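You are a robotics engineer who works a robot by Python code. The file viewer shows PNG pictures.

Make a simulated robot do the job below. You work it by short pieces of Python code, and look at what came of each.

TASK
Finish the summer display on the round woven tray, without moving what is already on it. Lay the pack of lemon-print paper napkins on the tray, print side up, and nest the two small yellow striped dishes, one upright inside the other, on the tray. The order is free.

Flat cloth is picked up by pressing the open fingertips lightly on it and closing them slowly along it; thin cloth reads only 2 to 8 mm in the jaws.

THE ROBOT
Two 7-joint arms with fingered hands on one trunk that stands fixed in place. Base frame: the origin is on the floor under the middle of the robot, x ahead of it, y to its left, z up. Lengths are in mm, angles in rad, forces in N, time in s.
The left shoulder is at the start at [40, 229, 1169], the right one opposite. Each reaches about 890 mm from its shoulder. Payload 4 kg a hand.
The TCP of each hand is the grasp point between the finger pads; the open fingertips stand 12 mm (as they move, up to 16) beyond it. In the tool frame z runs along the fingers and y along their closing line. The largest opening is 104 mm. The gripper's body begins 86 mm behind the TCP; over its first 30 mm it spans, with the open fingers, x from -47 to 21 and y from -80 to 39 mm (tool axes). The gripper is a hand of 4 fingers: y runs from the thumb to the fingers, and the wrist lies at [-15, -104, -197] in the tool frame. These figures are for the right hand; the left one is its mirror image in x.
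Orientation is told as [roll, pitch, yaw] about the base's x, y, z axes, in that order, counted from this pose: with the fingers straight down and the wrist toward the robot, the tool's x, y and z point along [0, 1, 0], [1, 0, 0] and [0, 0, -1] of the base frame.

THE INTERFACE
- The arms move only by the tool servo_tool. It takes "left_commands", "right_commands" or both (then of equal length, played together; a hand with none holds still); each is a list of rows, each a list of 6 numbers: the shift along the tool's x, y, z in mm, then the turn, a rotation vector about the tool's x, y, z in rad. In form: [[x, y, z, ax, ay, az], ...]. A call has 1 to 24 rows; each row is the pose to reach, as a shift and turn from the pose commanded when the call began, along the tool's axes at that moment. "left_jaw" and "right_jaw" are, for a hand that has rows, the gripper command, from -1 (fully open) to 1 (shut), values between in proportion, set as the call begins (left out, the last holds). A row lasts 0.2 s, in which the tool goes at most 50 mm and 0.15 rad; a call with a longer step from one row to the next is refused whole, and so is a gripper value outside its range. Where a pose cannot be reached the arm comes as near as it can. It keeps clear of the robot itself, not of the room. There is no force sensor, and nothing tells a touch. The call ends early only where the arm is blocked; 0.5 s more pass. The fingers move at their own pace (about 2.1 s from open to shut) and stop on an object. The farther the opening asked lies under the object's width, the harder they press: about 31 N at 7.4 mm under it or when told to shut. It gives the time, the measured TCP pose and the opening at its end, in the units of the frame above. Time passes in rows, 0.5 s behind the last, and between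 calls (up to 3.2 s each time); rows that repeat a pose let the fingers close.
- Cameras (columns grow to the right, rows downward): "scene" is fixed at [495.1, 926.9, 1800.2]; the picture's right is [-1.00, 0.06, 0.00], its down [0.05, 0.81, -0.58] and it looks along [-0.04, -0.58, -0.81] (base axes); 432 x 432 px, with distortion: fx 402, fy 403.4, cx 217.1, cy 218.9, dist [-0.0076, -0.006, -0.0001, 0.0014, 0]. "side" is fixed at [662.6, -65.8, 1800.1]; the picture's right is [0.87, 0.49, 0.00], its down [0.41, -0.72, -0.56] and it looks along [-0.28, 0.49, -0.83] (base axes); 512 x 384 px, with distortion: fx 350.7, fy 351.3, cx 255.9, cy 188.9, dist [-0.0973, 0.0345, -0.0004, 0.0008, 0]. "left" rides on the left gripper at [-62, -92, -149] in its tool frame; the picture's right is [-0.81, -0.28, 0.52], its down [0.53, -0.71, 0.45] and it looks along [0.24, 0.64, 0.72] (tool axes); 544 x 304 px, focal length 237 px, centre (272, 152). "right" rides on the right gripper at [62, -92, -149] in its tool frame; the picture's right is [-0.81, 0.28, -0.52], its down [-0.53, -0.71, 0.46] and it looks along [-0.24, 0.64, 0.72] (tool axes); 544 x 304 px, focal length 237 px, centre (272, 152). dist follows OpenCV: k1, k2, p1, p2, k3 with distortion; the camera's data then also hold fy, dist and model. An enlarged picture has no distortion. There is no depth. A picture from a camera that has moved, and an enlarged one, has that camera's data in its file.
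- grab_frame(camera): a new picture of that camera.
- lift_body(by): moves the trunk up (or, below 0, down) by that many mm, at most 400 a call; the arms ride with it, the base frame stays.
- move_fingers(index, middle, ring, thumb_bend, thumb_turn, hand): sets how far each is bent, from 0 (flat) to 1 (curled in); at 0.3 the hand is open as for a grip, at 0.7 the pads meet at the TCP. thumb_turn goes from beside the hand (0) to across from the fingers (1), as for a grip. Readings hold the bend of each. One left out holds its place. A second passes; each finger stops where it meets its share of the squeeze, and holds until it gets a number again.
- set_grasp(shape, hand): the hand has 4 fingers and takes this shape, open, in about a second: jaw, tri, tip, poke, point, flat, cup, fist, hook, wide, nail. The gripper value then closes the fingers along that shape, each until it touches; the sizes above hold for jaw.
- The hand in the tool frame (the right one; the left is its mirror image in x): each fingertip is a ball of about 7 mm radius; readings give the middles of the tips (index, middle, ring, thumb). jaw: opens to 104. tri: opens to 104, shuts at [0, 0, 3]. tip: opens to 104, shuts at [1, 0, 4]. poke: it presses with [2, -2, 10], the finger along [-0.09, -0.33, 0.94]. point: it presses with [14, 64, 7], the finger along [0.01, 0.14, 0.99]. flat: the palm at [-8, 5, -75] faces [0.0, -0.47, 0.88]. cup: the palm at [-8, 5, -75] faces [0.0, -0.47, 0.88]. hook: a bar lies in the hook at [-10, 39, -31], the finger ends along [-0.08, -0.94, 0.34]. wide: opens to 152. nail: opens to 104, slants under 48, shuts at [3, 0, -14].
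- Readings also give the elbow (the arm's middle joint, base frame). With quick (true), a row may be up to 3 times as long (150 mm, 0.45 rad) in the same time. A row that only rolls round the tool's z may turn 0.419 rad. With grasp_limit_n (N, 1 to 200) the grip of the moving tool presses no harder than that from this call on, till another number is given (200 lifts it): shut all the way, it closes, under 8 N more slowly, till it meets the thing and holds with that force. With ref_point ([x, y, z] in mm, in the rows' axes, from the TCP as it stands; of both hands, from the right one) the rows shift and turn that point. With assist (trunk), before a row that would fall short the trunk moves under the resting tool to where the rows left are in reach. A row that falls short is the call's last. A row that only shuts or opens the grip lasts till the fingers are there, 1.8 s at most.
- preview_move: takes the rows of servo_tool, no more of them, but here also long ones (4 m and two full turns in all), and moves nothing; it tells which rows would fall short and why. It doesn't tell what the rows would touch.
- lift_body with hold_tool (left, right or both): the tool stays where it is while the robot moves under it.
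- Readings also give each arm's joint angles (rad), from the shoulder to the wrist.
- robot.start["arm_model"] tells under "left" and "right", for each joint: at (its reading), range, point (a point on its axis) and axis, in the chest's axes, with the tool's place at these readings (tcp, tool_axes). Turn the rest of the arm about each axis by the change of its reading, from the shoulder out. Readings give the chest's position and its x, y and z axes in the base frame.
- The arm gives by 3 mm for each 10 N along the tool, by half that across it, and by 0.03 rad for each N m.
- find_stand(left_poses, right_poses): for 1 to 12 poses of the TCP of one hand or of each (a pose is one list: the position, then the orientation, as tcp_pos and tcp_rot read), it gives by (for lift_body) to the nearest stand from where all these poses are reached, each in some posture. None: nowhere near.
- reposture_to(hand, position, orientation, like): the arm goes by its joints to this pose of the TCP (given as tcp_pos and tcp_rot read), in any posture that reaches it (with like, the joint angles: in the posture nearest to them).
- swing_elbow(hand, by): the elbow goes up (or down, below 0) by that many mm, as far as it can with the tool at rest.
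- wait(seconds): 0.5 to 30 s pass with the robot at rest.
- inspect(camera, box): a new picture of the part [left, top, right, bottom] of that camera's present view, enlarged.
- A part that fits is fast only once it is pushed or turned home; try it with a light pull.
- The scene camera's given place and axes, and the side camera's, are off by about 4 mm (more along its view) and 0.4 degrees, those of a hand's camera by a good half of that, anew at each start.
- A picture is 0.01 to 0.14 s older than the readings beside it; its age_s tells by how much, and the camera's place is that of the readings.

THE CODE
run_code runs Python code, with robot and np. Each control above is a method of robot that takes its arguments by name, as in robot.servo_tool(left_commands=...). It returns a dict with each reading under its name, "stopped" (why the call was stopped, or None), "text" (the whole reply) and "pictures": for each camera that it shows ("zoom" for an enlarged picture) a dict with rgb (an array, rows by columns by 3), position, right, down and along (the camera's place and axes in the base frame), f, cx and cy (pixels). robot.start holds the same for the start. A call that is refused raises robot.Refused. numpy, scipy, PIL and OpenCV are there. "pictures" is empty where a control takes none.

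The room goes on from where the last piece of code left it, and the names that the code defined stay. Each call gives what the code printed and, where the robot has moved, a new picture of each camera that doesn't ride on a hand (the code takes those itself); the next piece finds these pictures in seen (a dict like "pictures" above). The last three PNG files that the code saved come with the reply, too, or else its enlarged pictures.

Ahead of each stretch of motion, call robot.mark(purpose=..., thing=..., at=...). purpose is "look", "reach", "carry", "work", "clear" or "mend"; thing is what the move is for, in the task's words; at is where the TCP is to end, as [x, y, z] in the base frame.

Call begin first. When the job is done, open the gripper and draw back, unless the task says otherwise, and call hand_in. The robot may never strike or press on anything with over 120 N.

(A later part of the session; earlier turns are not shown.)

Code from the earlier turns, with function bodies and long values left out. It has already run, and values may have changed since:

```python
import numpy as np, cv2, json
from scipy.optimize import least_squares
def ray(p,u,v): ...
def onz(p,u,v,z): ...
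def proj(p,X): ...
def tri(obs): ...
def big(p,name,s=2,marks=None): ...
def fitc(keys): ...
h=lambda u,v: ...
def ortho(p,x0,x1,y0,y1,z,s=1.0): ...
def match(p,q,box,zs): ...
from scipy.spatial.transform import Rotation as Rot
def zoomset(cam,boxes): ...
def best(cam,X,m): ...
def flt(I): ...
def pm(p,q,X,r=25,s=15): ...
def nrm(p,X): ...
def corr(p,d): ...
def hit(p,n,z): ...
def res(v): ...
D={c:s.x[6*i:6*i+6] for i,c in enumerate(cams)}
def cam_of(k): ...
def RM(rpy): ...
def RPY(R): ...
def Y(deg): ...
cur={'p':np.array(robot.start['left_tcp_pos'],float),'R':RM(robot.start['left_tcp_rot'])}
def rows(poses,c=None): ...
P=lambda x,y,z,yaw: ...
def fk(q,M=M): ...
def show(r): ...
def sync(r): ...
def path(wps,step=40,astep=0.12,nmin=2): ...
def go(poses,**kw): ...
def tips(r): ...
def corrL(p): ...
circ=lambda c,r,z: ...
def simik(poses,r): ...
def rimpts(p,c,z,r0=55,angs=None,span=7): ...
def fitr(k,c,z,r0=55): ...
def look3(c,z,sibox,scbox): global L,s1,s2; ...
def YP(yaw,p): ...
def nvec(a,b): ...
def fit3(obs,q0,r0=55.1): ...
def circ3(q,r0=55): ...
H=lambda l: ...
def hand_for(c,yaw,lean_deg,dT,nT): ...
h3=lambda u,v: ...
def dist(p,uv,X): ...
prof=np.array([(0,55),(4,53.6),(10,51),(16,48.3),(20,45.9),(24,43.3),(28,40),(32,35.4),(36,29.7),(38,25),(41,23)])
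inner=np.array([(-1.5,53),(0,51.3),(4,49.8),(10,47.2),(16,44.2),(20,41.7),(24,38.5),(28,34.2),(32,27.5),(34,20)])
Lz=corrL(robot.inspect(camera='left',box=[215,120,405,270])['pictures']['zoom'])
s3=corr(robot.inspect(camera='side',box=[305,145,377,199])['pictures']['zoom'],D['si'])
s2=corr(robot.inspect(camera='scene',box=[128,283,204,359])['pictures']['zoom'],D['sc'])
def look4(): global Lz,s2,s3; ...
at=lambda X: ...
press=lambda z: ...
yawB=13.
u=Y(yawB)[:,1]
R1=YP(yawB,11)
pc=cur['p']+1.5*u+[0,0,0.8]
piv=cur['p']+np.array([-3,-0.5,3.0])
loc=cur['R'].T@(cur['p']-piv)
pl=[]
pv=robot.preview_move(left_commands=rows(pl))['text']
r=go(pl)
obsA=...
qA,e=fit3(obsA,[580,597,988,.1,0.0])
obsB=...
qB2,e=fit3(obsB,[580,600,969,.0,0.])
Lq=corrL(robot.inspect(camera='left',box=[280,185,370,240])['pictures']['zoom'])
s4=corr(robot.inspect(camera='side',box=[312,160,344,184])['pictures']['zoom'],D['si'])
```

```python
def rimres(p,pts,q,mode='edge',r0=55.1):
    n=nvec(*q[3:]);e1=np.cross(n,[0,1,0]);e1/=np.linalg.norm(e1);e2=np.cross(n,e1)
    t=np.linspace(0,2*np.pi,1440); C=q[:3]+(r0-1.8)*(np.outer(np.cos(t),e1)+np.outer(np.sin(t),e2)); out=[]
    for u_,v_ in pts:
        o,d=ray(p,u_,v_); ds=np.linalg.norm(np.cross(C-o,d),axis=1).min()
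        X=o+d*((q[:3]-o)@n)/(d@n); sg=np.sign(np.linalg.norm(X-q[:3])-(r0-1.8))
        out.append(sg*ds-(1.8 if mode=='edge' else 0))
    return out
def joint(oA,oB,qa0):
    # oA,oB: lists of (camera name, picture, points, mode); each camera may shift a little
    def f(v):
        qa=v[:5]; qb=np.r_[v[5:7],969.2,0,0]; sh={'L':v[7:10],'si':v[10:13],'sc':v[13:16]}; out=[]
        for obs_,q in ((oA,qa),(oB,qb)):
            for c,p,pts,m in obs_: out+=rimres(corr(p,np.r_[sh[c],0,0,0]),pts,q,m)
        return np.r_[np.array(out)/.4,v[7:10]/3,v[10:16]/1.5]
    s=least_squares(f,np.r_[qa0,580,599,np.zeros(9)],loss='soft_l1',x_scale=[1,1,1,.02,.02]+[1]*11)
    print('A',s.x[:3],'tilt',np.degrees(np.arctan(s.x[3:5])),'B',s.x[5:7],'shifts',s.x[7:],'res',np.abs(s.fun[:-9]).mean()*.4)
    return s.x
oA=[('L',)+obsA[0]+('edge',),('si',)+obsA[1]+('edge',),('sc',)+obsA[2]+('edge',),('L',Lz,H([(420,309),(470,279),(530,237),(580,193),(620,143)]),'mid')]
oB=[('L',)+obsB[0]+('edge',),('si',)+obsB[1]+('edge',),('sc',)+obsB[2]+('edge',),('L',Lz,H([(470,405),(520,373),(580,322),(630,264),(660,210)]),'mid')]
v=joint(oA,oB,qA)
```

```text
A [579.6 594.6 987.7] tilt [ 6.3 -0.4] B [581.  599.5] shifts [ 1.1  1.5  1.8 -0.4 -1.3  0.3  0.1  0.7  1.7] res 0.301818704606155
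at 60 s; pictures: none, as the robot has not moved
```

```python
dd=np.linspace(0,41,165); rr=np.interp(dd,prof[:,0],prof[:,1])
def rot2(P,c,a):
    ca,sa=np.cos(a),np.sin(a); Q=P-c; return c+np.c_[ca*Q[:,0]+sa*Q[:,1],-sa*Q[:,0]+ca*Q[:,1]]   # a>0: far side down
def pen(P):
    g=np.abs(P[:,0])-np.interp(-P[:,1],inner[:,0],inner[:,1]); g[P[:,1]>1.5]=-9; return g
def settle(sh,hc,t0):
    P=np.vstack([np.c_[-rr,-dd],np.c_[rr,-dd]]); P=rot2(P,np.zeros(2),np.radians(t0))+[sh,hc]; N=len(dd); t=t0
    piv=P[24]+[2,0]
    while pen(P).max()<0: P=rot2(P,piv,.001); t+=np.degrees(.001)
    k=pen(P).argmax(); t1=t; side='far' if k>=N else 'near'
    c=P[k].copy()
    if k>=N:
        while pen(P)[:N].max()<0: P=rot2(P,c,-.001); t-=np.degrees(.001)
    else:
        while pen(P)[N:].max()<0: P=rot2(P,c,.001); t+=np.degrees(.001)
    return side,round(t1,1),round(t,1),round((P[0,1]+P[N,1])/2,1)
print('first release',settle(-1.7,22.3,5))
for hc in (18,19,20):
    for sh in (-1,0,0.5,1,1.5,2,3): print(hc,sh,settle(sh,hc,0))
```

```text
first release ('far', np.float64(15.4), np.float64(13.3), np.float64(11.1))
18 -1 ('far', np.float64(7.0), np.float64(4.9), np.float64(9.7))
18 0 ('far', np.float64(5.8), np.float64(1.8), np.float64(9.3))
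18 0.5 ('far', np.float64(5.2), np.float64(0.5), np.float64(9.2))
18 1 ('far', np.float64(4.5), np.float64(-0.9), np.float64(9.3))
18 1.5 ('far', np.float64(3.8), np.float64(-2.2), np.float64(9.3))
18 2 ('far', np.float64(3.1), np.float64(-3.6), np.float64(9.5))
18 3 ('far', np.float64(1.6), np.float64(-6.1), np.float64(9.9))
19 -1 ('far', np.float64(7.7), np.float64(5.3), np.float64(9.9))
19 0 ('far', np.float64(6.5), np.float64(2.2), np.float64(9.3))
19 0.5 ('far', np.float64(5.9), np.float64(0.8), np.float64(9.2))
19 1 ('far', np.float64(5.2), np.float64(-0.6), np.float64(9.2))
19 1.5 ('far', np.float64(4.5), np.float64(-1.9), np.float64(9.3))
19 2 ('far', np.float64(3.8), np.float64(-3.3), np.float64(9.4))
19 3 ('far', np.float64(2.3), np.float64(-5.8), np.float64(9.9))
20 -1 ('far', np.float64(8.4), np.float64(5.6), np.float64(9.9))
20 0 ('far', np.float64(7.3), np.float64(2.6), np.float64(9.4))
20 0.5 ('far', np.float64(6.6), np.float64(1.1), np.float64(9.3))
20 1 ('far', np.float64(6.0), np.float64(-0.2), np.float64(9.2))
20 1.5 ('far', np.float64(5.3), np.float64(-1.6), np.float64(9.3))
20 2 ('far', np.float64(4.6), np.float64(-2.9), np.float64(9.4))
20 3 ('far', np.float64(3.2), np.float64(-5.4), np.float64(9.8))
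at 60 s; pictures: none, as the robot has not moved
```

```python
def adjust(v,hc=19.0,sh=0.8,gain=1.0):
    qa=v[:5]; n=nvec(*qa[3:]); a=np.cross(n,[0,0,1.])*gain; dR=Rot.from_rotvec(a).as_matrix()
    pm=np.array(r['left_tcp_pos']); cT=np.r_[v[5:7]+sh*u[:2],969.2+hc]
    pn=cT+dR@(pm-qa[:3])
    return cur['p']+(pn-pm),dR@cur['R'],pn
pc,Rc,pn=adjust(v); print(pc-cur['p'],pn,np.degrees(RPY(Rc)))
rv=Rot.from_matrix(cur['R'].T@Rc).as_rotvec()
pl=[(cur['p']+(pc-cur['p'])*np.array([a_,a_,b_]),cur['R']@Rot.from_rotvec(rv*a_).as_matrix()) for a_,b_ in ((.3,.1),(.7,.4),(.95,.75),(1,1))]
pv=robot.preview_move(left_commands=rows(pl))['text'];print(len(pl),pv)
assert pv.startswith('every row')
robot.mark(purpose='mend',thing='small yellow striped dish, to seat it level in the other',at=[float(x) for x in pn])
r=go(pl)
if r['stopped']: sync(r)
print(tips(r))
look4()
for p,nm in ((Lz,'l1.png'),(s3,'s1.png'),(s2,'s2.png')): big(p,nm,2)
```

```text
[ 2.3  5.1 -4.8] [534.3 594.1 984.2] [ -2.3 -38.1  14.3]
4 every row is in reach
left fingertips at the last pose, as now bent (base frame): [[541.0, 584.0, 984.0], [539.0, 604.0, 985.0], [485.0, 610.0, 1033.0], [529.0, 593.0, 978.0]]
stopped None t 61.9
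  left_tcp_pos [533.9, 593.4, 985.8]
  left_tcp_rot [-0.052, -0.668, 0.253]
  left_width 0.0
  left_bend [0.7, 0.7, 1.0, 0.69, 1.0]
  left_fingertips [[-9.0, 4.4, 3.5], [8.9, 5.2, 4.2], [24.7, -4.4, -65.6], [-0.1, -7.0, 1.9]]
  left_joint angles [0.215, 1.578, -0.864, 1.691, -0.894, -0.51, 2.585]
  left_elbow [63.0, 574.0, 1271.0]
  right_tcp_pos [381.3, 52.9, 1353.2]
  chest position [17.8, -1.3, 1286.3]
  err [ 0.5 -0.1 -0.2]
[[ 541.4  585.9  986.1]
 [ 538.5  603.5  985.4]
 [ 485.   609.8 1033.5]
 [ 529.8  592.1  980. ]]
at 62 s; pictures: scene, side, l1.png, s1.png, s2.png
```

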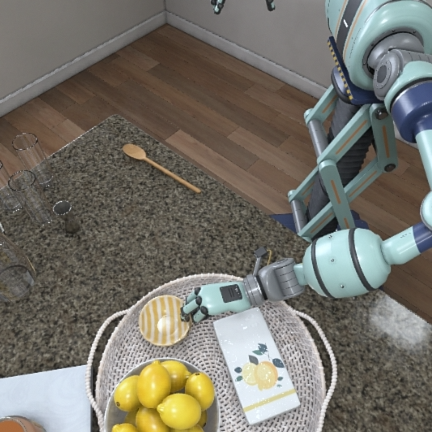

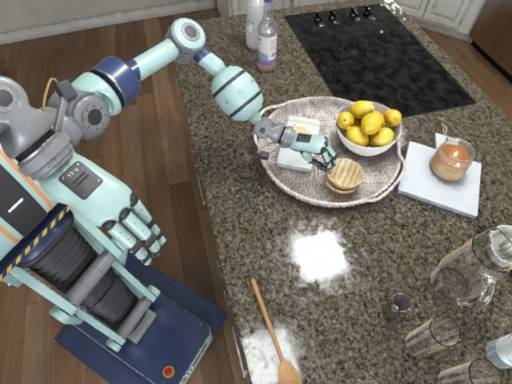

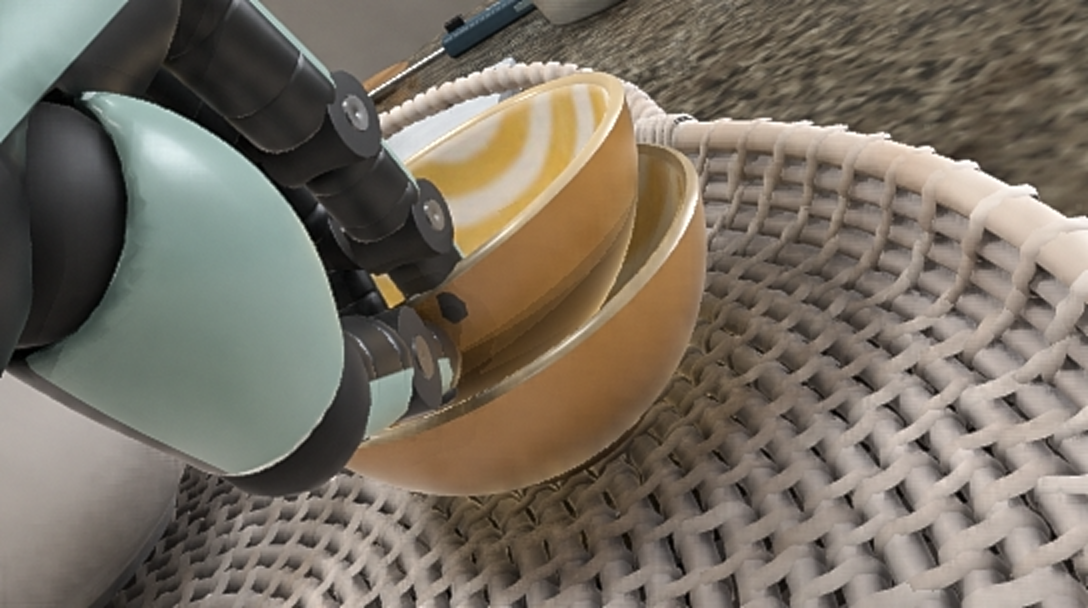

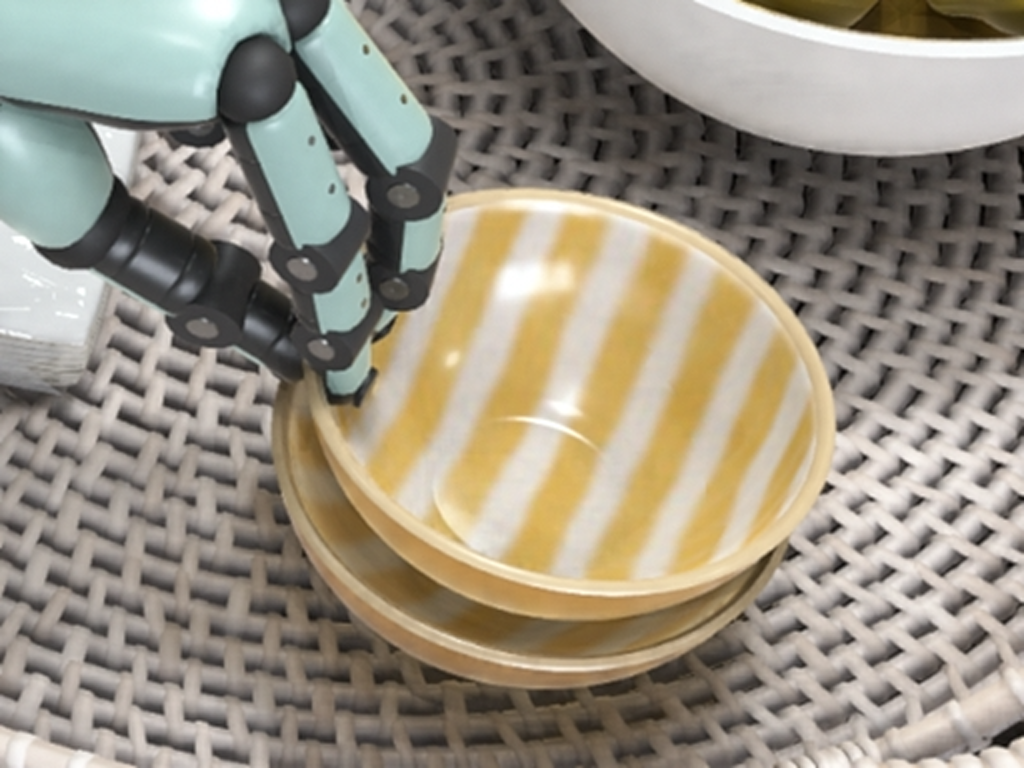

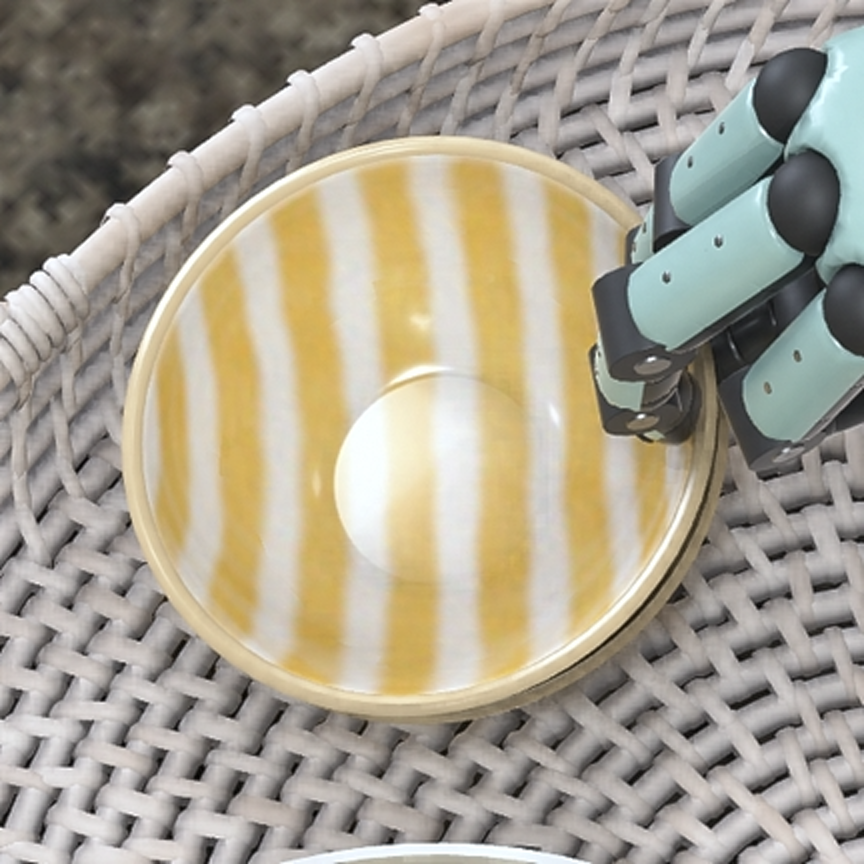

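```python
look4()
oA=[('L',Lz,H([(410,158),(470,121),(530,88),(580,72),(610,75),(625,93)]),'edge'),
('L',Lz,H([(470,262),(520,224),(565,181),(600,135)]),'mid'),
('si',s3,H([(470,192),(530,187),(600,196),(680,226),(750,272),(805,335),(833,405),(830,470),(795,525),(735,571),(660,594),(580,595),(500,576),(420,536),(355,478),(315,415)]),'edge'),
('sc',s2,H([(122,440),(135,360),(175,275),(240,205),(320,158),(410,136),(490,140),(570,166),(630,205),(135,530),(175,615),(245,683),(330,714),(410,718),(500,701),(580,660),(650,590),(695,505)]),'edge')]
oB=[('L',Lz,H([(660,145),(688,160),(700,185)]),'edge'),
('L',Lz,H([(440,417),(490,393),(560,348),(620,296),(668,240)]),'mid'),
('si',s3,H([(785,552),(760,592),(710,636),(640,665),(570,673),(480,659),(400,622),(335,569),(290,505),(272,430)]),'edge'),
('sc',s2,H([(520,708),(610,662),(680,590),(722,495)]),'edge')]
v=joint(oA,oB,np.array([584,604,988,0,0.]))
big(s3,'s1.png',2,np.vstack([proj(corr(s3,np.r_[v[10:13],0,0,0]),circ3(v[:5])),proj(corr(s3,np.r_[v[10:13],0,0,0]),circ(v[5:7],55,969.2))]))
Lc=corr(Lz,np.r_[v[7:10],0,0,0]);big(Lz,'l1.png',2,np.vstack([proj(Lc,circ3(v[:5],53.3)),proj(Lc,circ(v[5:7],53.3,969.2))]))
```

```text
A [582.6 604.2 989.2] tilt [0.5 3.6] B [581.1 600.2] shifts [ 0.8  1.   4.6 -0.4 -0.7  0.5  0.2  0.4 -0.1] res 0.2477054403748459
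at 62 s; pictures: s2.png, s1.png, l1.png
```

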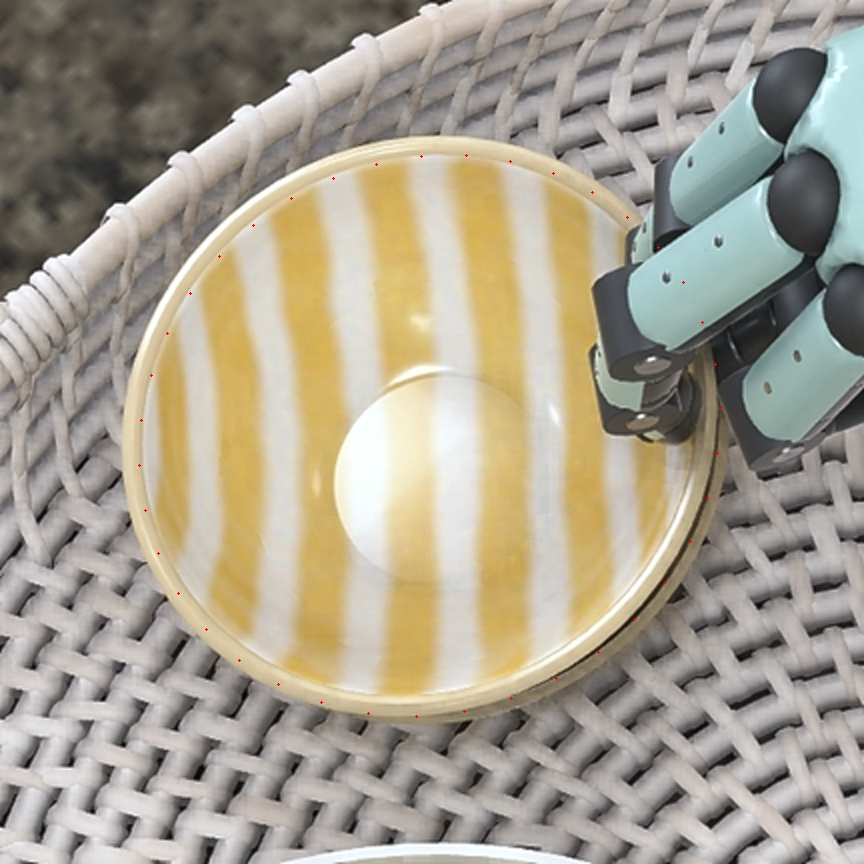

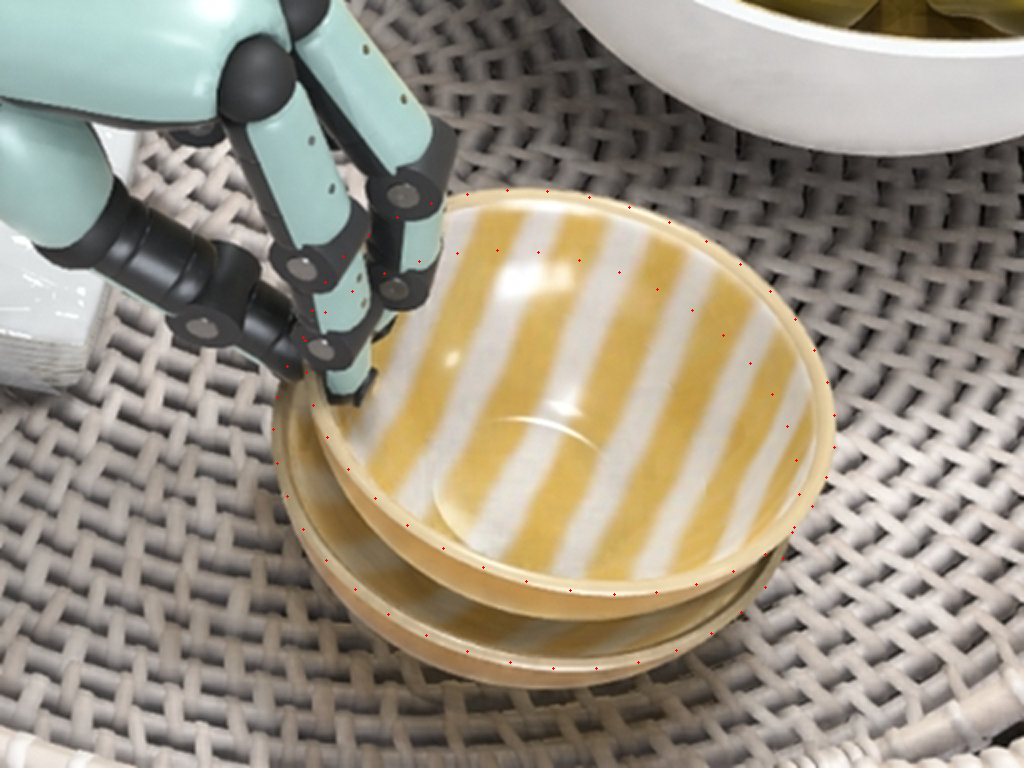

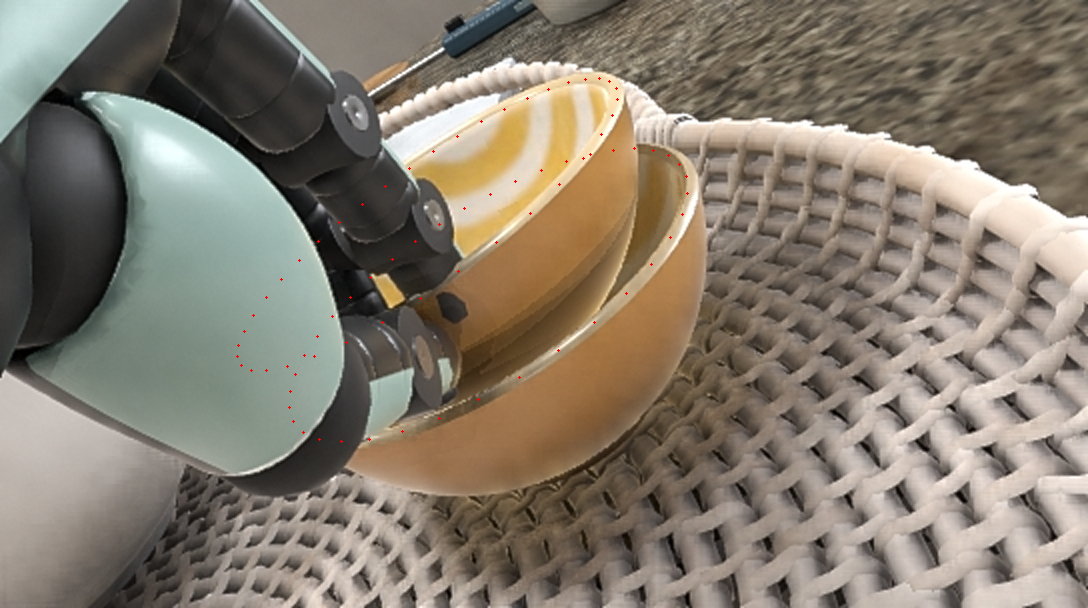

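```python
pc,Rc,pn=adjust(v,hc=18.8,sh=0.8,gain=0.9); print(pc-cur['p'],pn,np.degrees(RPY(Rc)))
rv=Rot.from_matrix(cur['R'].T@Rc).as_rotvec()
pl=[(cur['p']+(pc-cur['p'])*a_,cur['R']@Rot.from_rotvec(rv*a_).as_matrix()) for a_ in (.35,.75,1)]
r=go(pl)
if r['stopped']: sync(r)
print(tips(r))
look4()
for p,nm in ((Lz,'l1.png'),(s3,'s1.png'),(s2,'s2.png')): big(p,nm,2)
```

```text
[-0.7 -3.6 -2.2] [533.2 589.8 983.6] [  1.6 -39.2  11.9]
stopped None t 62.8
  left_tcp_pos [533.3, 589.7, 982.7]
  left_tcp_rot [0.022, -0.684, 0.204]
  left_width 0.0
  left_bend [0.7, 0.7, 1.0, 0.69, 1.0]
  left_fingertips [[-9.0, 4.4, 3.5], [8.9, 5.2, 4.2], [24.7, -4.4, -65.6], [-0.1, -7.0, 1.9]]
  left_joint angles [0.213, 1.567, -0.869, 1.71, -0.874, -0.552, 2.496]
  left_elbow [66.8, 572.9, 1269.3]
  right_tcp_pos [381.2, 52.9, 1353.2]
  chest position [17.7, -1.3, 1286.3]
  err [ 0.6 -0.2 -1.1]
[[ 540.7  582.1  982.6]
 [ 537.9  599.8  982.9]
 [ 484.3  603.3 1031.2]
 [ 529.2  588.8  976.8]]
at 63 s; pictures: scene, side, l1.png, s1.png, s2.png
```

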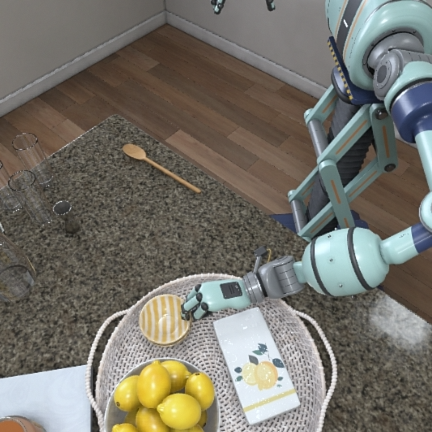

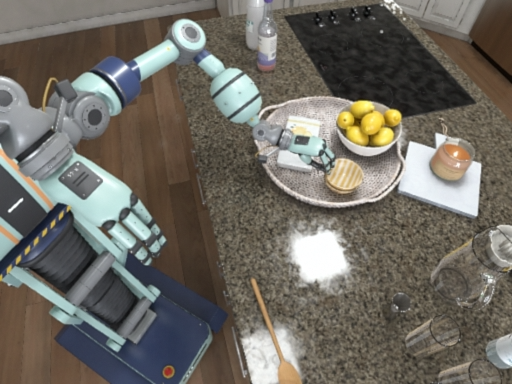

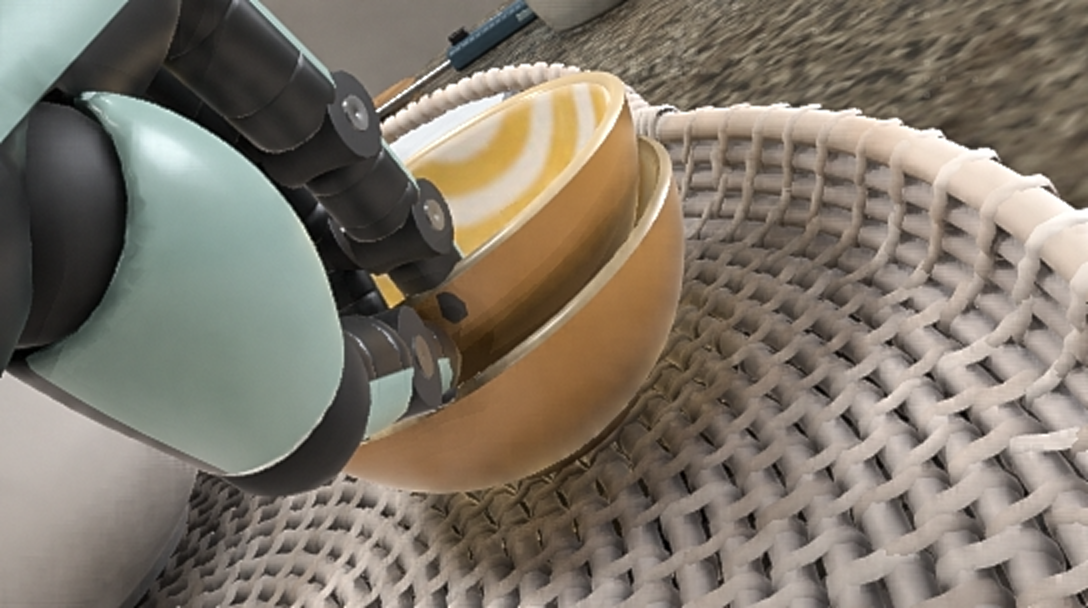

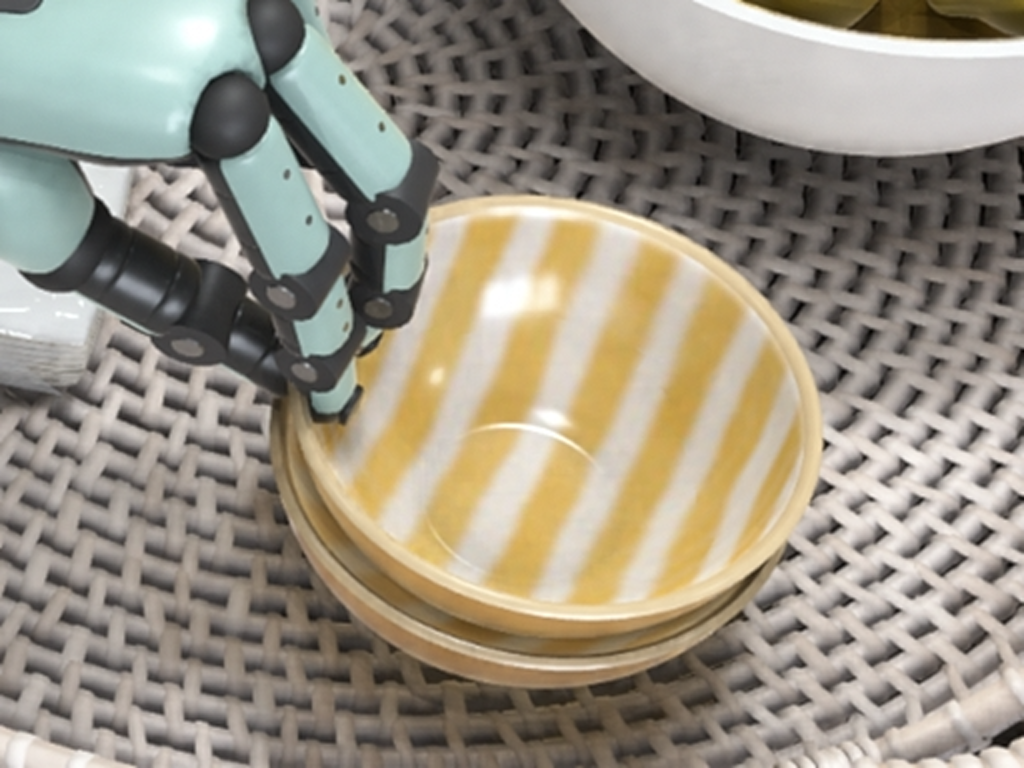

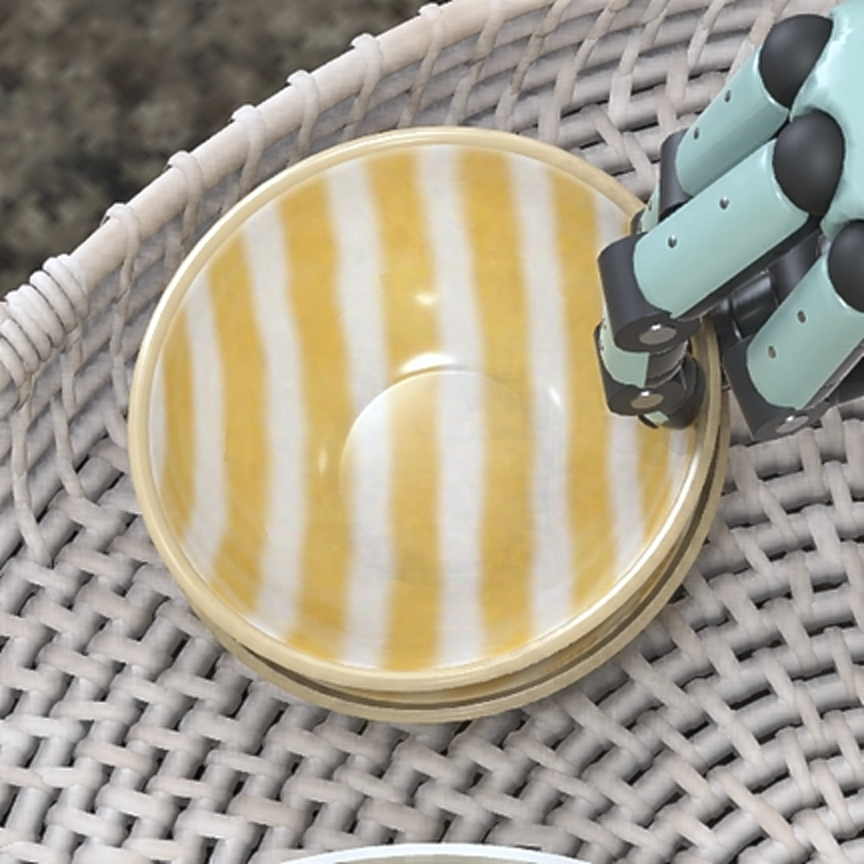

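```python
oA=[('L',Lz,H([(410,158),(470,121),(530,88),(580,72),(610,75),(625,93)]),'edge'),
('L',Lz,H([(470,262),(520,224),(565,181),(600,135)]),'mid'),
('si',s3,H([(450,202),(520,195),(590,203),(670,232),(740,281),(795,345),(821,420),(816,485),(782,545),(720,594),(650,616),(570,617),(490,596),(410,555),(345,498),(303,435)]),'edge'),
('sc',s2,H([(128,430),(141,350),(181,266),(246,196),(326,149),(416,127),(496,130),(576,156),(636,195),(140,515),(180,595),(250,657),(330,686),(410,691),(500,675),(580,637),(650,570),(700,480)]),'edge')]
oB=[('L',Lz,H([(645,137),(665,149),(672,170)]),'edge'),
('L',Lz,H([(470,386),(520,350),(570,305),(620,254),(655,205)]),'mid'),
('si',s3,H([(783,552),(758,592),(708,636),(640,665),(570,673),(480,659),(400,622),(333,569),(288,505),(270,430)]),'edge'),
('sc',s2,H([(240,660),(315,705),(420,724),(520,708),(610,662),(682,590),(724,495)]),'edge')]
v=joint(oA,oB,np.array([582,601,988,0,0.]))
dxy=v[:2]-v[5:7]; print('offset along, across',dxy@u[:2],dxy@Y(yawB)[:2,0])
assert np.linalg.norm(dxy-0.8*u[:2])<1.6 and np.degrees(np.hypot(*v[3:5]))<2.5
robot.mark(purpose='clear',thing='small yellow striped dish',at=[533,590,984])
r=go([(cur['p']+[0,0,z_],cur['R']) for z_ in (0.5,2,3)],left_jaw=0.66)
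print(tips(r))
look4()
for p,nm in ((Lz,'l1.png'),(s3,'s1.png'),(s2,'s2.png')): big(p,nm,2)
```

```text
A [581.9 600.2 987.5] tilt [0.5 0.3] B [580.7 600. ] shifts [ 0.5  1.5  4.2 -0.2 -1.5  1.2  0.1  0.8  0.6] res 0.3513409597699375
offset along, across 1.2027189410431463 -0.08831280261520882
stopped None t 64.7
  left_tcp_pos [532.7, 590.9, 986.6]
  left_tcp_rot [0.022, -0.686, 0.204]
  left_width 19.8
  left_bend [0.63, 0.63, 0.95, 0.62, 1.0]
  left_fingertips [[-8.5, 16.0, 4.1], [7.9, 16.2, 4.3], [25.0, -7.4, -56.3], [0.1, -17.3, 2.4]]
  left_joint angles [0.215, 1.574, -0.867, 1.714, -0.871, -0.55, 2.498]
  left_elbow [63.4, 573.3, 1270.1]
  right_tcp_pos [381.2, 52.7, 1353.2]
  chest position [17.7, -1.5, 1286.3]
  err [ 0.   1.  -0.2]
[[ 549.2  585.7  993.4]
 [ 545.9  601.8  993.7]
 [ 487.   605.7 1025.9]
 [ 521.   588.6  973.8]]
at 65 s; pictures: scene, side, l1.png, s1.png, s2.png
```

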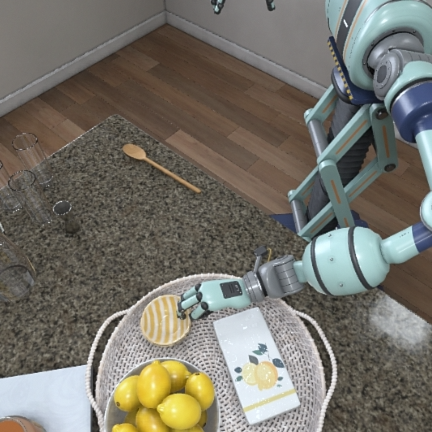

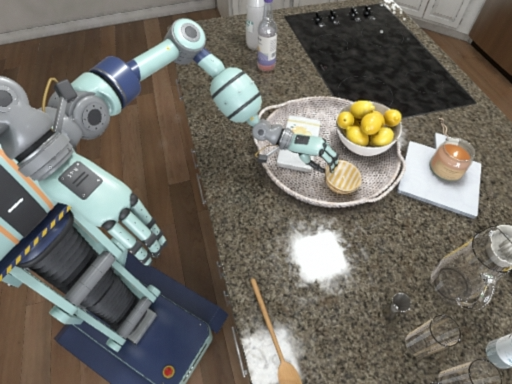

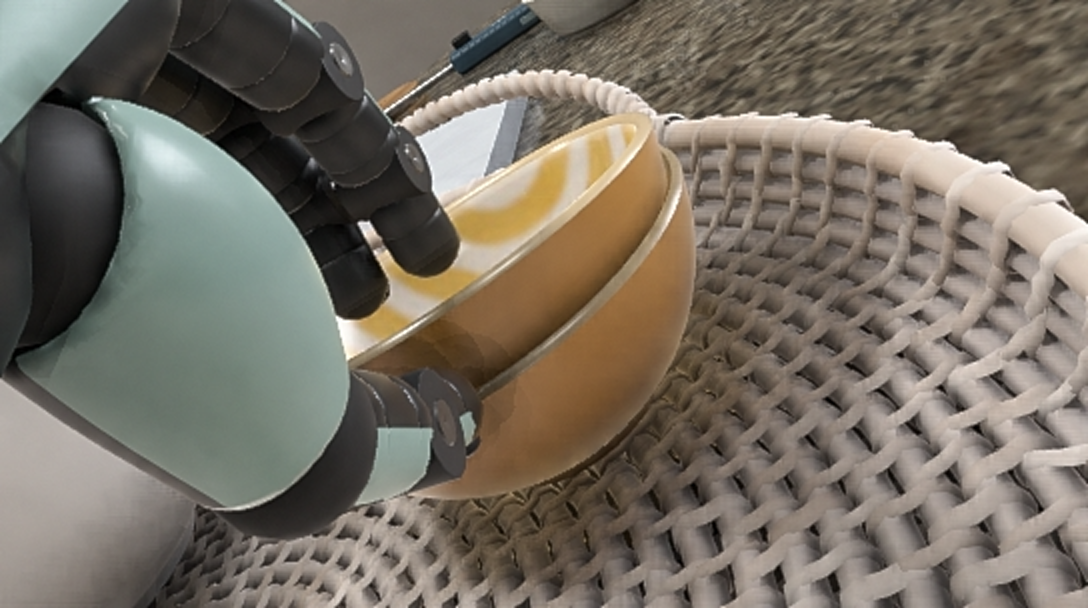

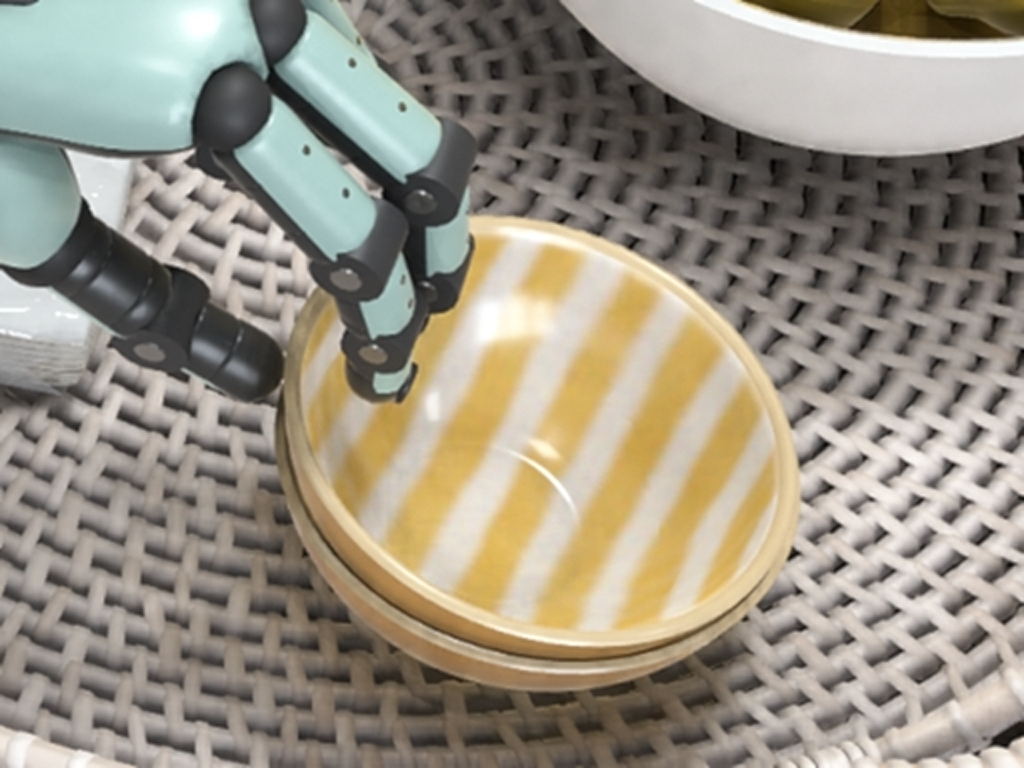

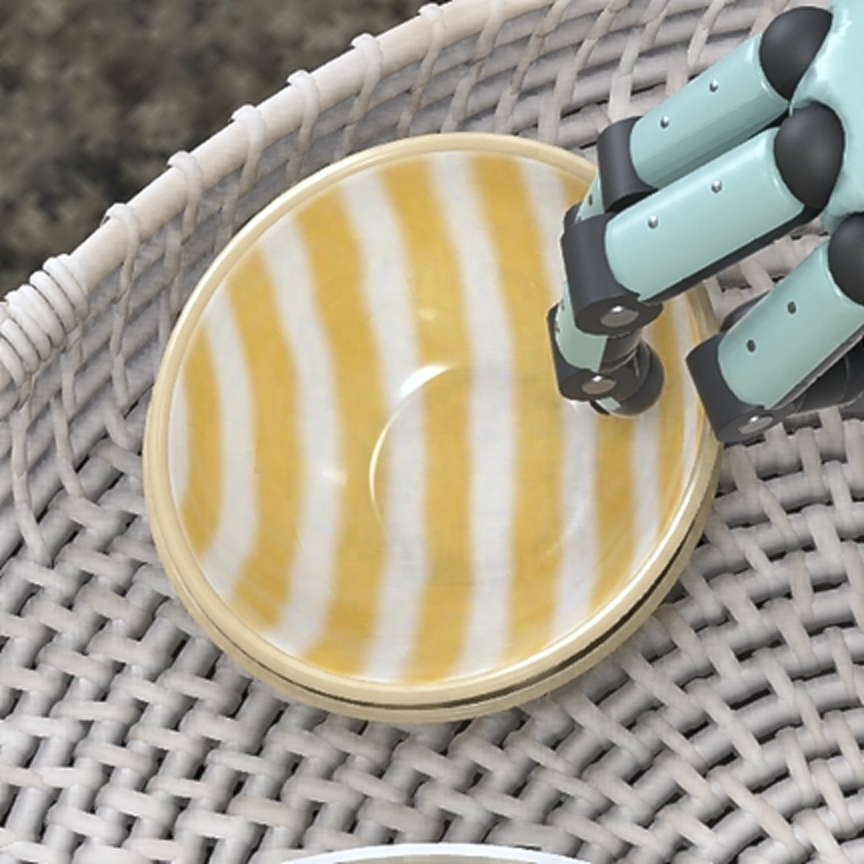

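```python
look4()
oA=[('L',Lz,H([(470,193),(520,161),(570,132),(615,114),(643,113),(653,124)]),'edge'),
('L',Lz,H([(370,355),(420,325),(480,286),(540,240),(590,195),(630,152)]),'mid'),
('si',s3,H([(500,215),(560,224),(620,247),(690,290),(745,348),(782,420),(793,490),(778,555),(735,608),(670,639),(600,647),(520,636),(440,604),(370,553),(315,485),(286,410),(290,340),(318,290)]),'edge'),
('sc',s2,H([(153,430),(166,350),(205,272),(270,201),(345,156),(420,134),(490,133),(565,150),(160,520),(195,595),(260,662),(340,695),(420,700),(510,680),(590,638),(655,575),(705,490)]),'edge')]
oB=[('L',Lz,H([(670,152),(680,168),(683,185)]),'edge'),
('L',Lz,H([(490,389),(540,351),(590,306),(635,258),(668,208)]),'mid'),
('si',s3,H([(799,500),(788,552),(762,594),(712,638),(640,667),(570,675),(480,660),(400,622),(337,569),(293,505),(275,430)]),'edge'),
('sc',s2,H([(143,460),(150,520),(180,598),(238,661),(315,705),(420,723),(520,706),(606,660),(678,587),(718,495)]),'edge')]
v=joint(oA,oB,np.array([580,600,980,0.1,0.]))
```

```text
A [580.6 598.6 979.8] tilt [7.3 2.7] B [581.7 599.6] shifts [ 0.9  1.3  2.7 -0.3 -1.7  1.1  0.1  1.   1.4] res 0.2783641915886691
at 65 s; pictures: l1.png, s1.png, s2.png
```

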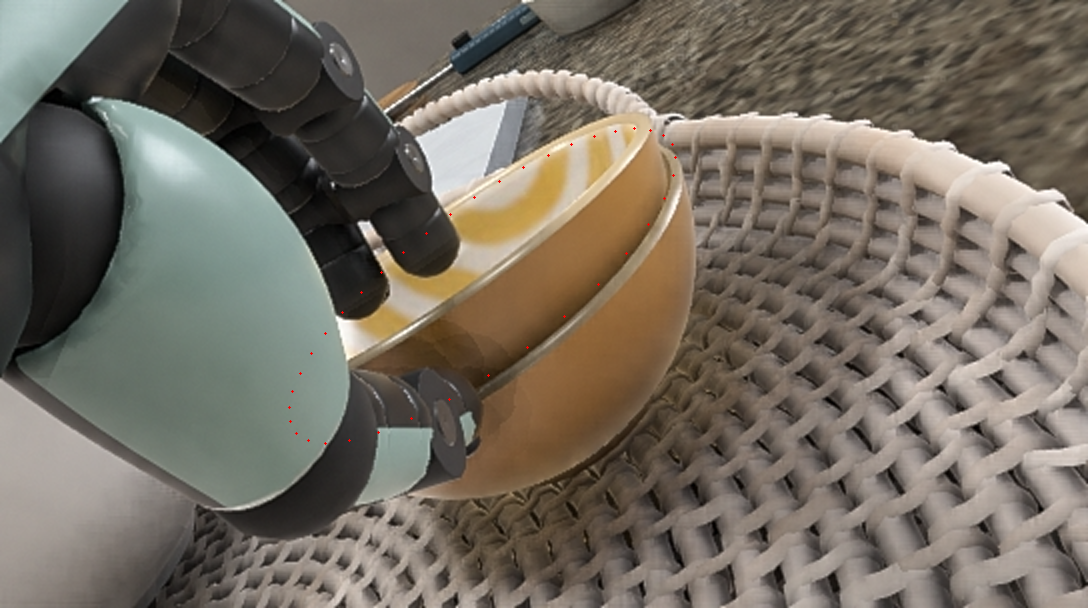

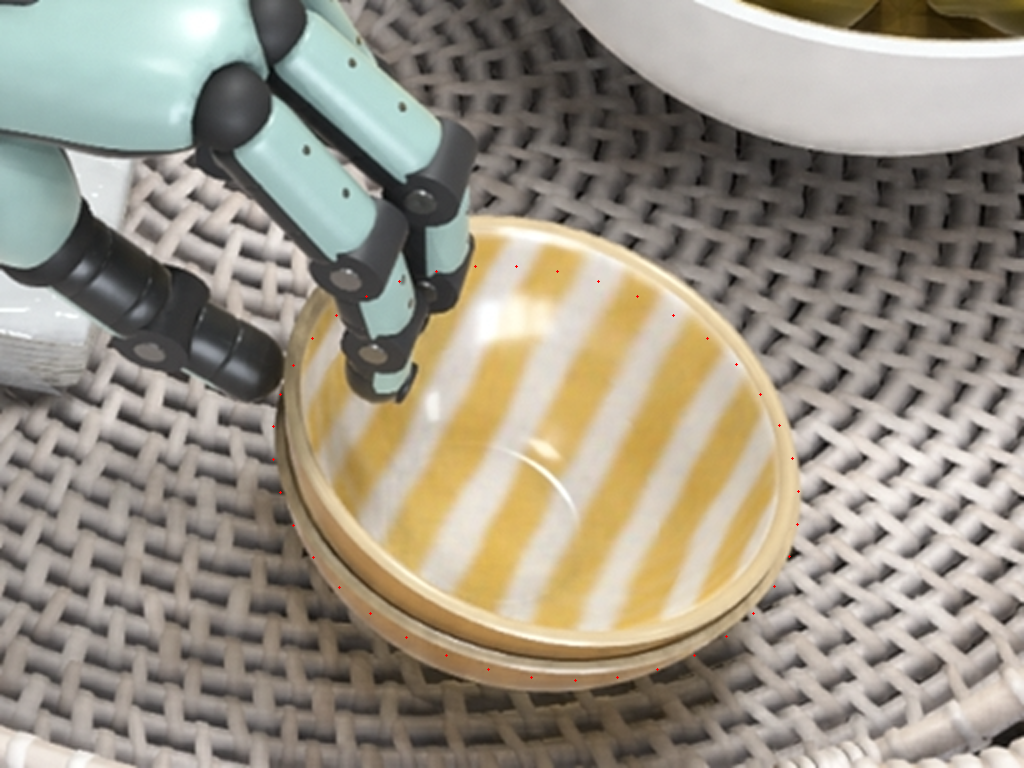

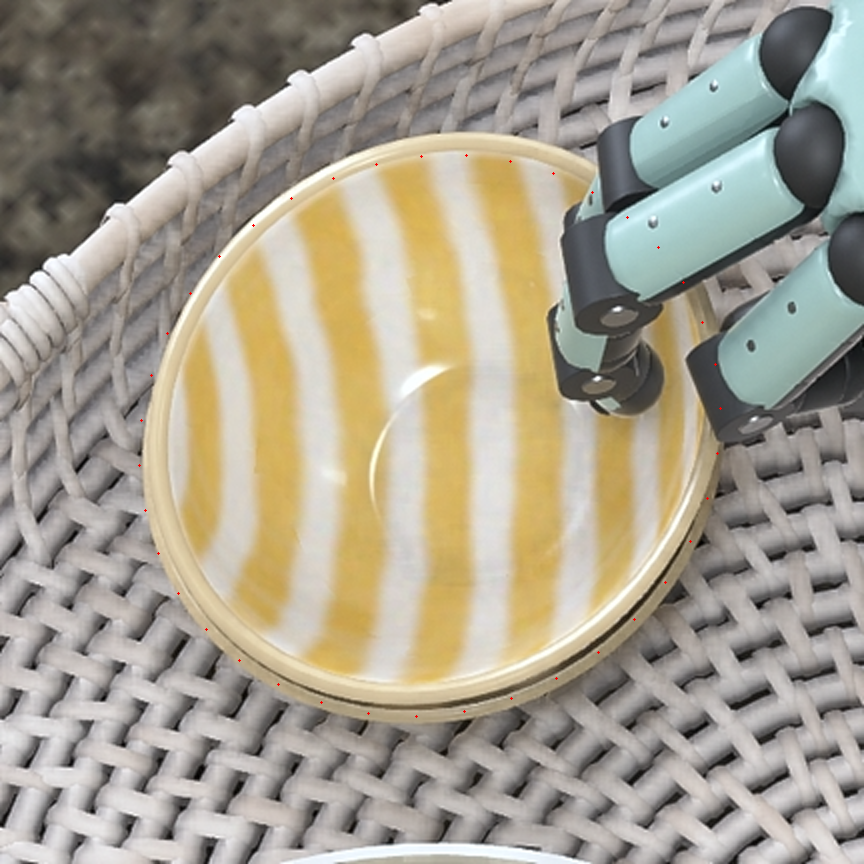

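```python
Rm=RM(r['left_tcp_rot']); tb=np.array(r['left_tcp_pos'])+Rm@[0,-19.5,1.9]+v[7:10]; print(tb)
C=circ3(v[:5],53.3); n_=v[3:5]/np.linalg.norm(v[3:5]); hi=np.r_[v[:2]-53*n_,v[2]+53.3*np.sin(np.arctan(np.hypot(*v[3:5])))]; print(hi)
p0=cur['p'].copy(); Rk=cur['R']; at=lambda X:p0+np.array(X)-tb
bx=hi[:2]-1.0*n_+[0,1.5]
press=lambda z:at([bx[0],bx[1],z])
robot.mark(purpose='work',thing='small yellow striped dish, pressed home in the other',at=[float(x) for x in press(988)])
pl=path([(at([517.5,587,988]),Rk),(at([521,584.5,999.5]),Rk),(press(1000),Rk)],step=10)+[(press(z),Rk) for z in (997,994.5,992.5,991)]
pv=robot.preview_move(left_commands=rows(pl))['text'];print(len(pl),pv)
assert pv.startswith('every row')
r=go(pl)
if r['stopped']: sync(r)
print(tips(r))
prevA,prevB=v[:5].copy(),v[5:7].copy(); vp=v.copy()
def look5():
    look4()
    for p,nm,sh in ((Lz,'l1.png',vp[7:10]),(s3,'s1.png',vp[10:13]),(s2,'s2.png',vp[13:16])):
        pc_=corr(p,np.r_[sh,0,0,0]); big(p,nm,2,np.vstack([proj(pc_,circ3(prevA,53.3)),proj(pc_,circ(prevB,53.3,969.2))]))
look5()
```

```text
[520.  589.5 975.5]
[530.9 580.2 987.1]
9 every row is in reach
left fingertips at the last pose, as now bent (base frame): [[560.0, 577.0, 1008.0], [556.0, 593.0, 1008.0], [498.0, 597.0, 1040.0], [532.0, 580.0, 988.0]]
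stopped None t 66.9
  left_tcp_pos [543.9, 581.7, 1001.4]
  left_tcp_rot [0.02, -0.686, 0.204]
  left_width 17.3
  left_bend [0.63, 0.63, 0.95, 0.64, 1.0]
  left_fingertips [[-8.5, 16.0, 4.1], [7.9, 16.2, 4.3], [25.0, -7.4, -56.3], [-0.1, -16.1, 2.7]]
  left_joint angles [0.236, 1.578, -0.838, 1.742, -0.771, -0.531, 2.393]
  left_elbow [67.7, 571.8, 1272.5]
  right_tcp_pos [381.1, 52.7, 1353.3]
  chest position [17.6, -1.5, 1286.3]
  err [ 1.3 -0.2 -0.9]
[[ 560.4  576.5 1008.2]
 [ 557.1  592.6 1008.5]
 [ 498.2  596.6 1040.7]
 [ 533.4  579.5  989.1]]
at 67 s; pictures: scene, side, l1.png, s1.png, s2.png
```

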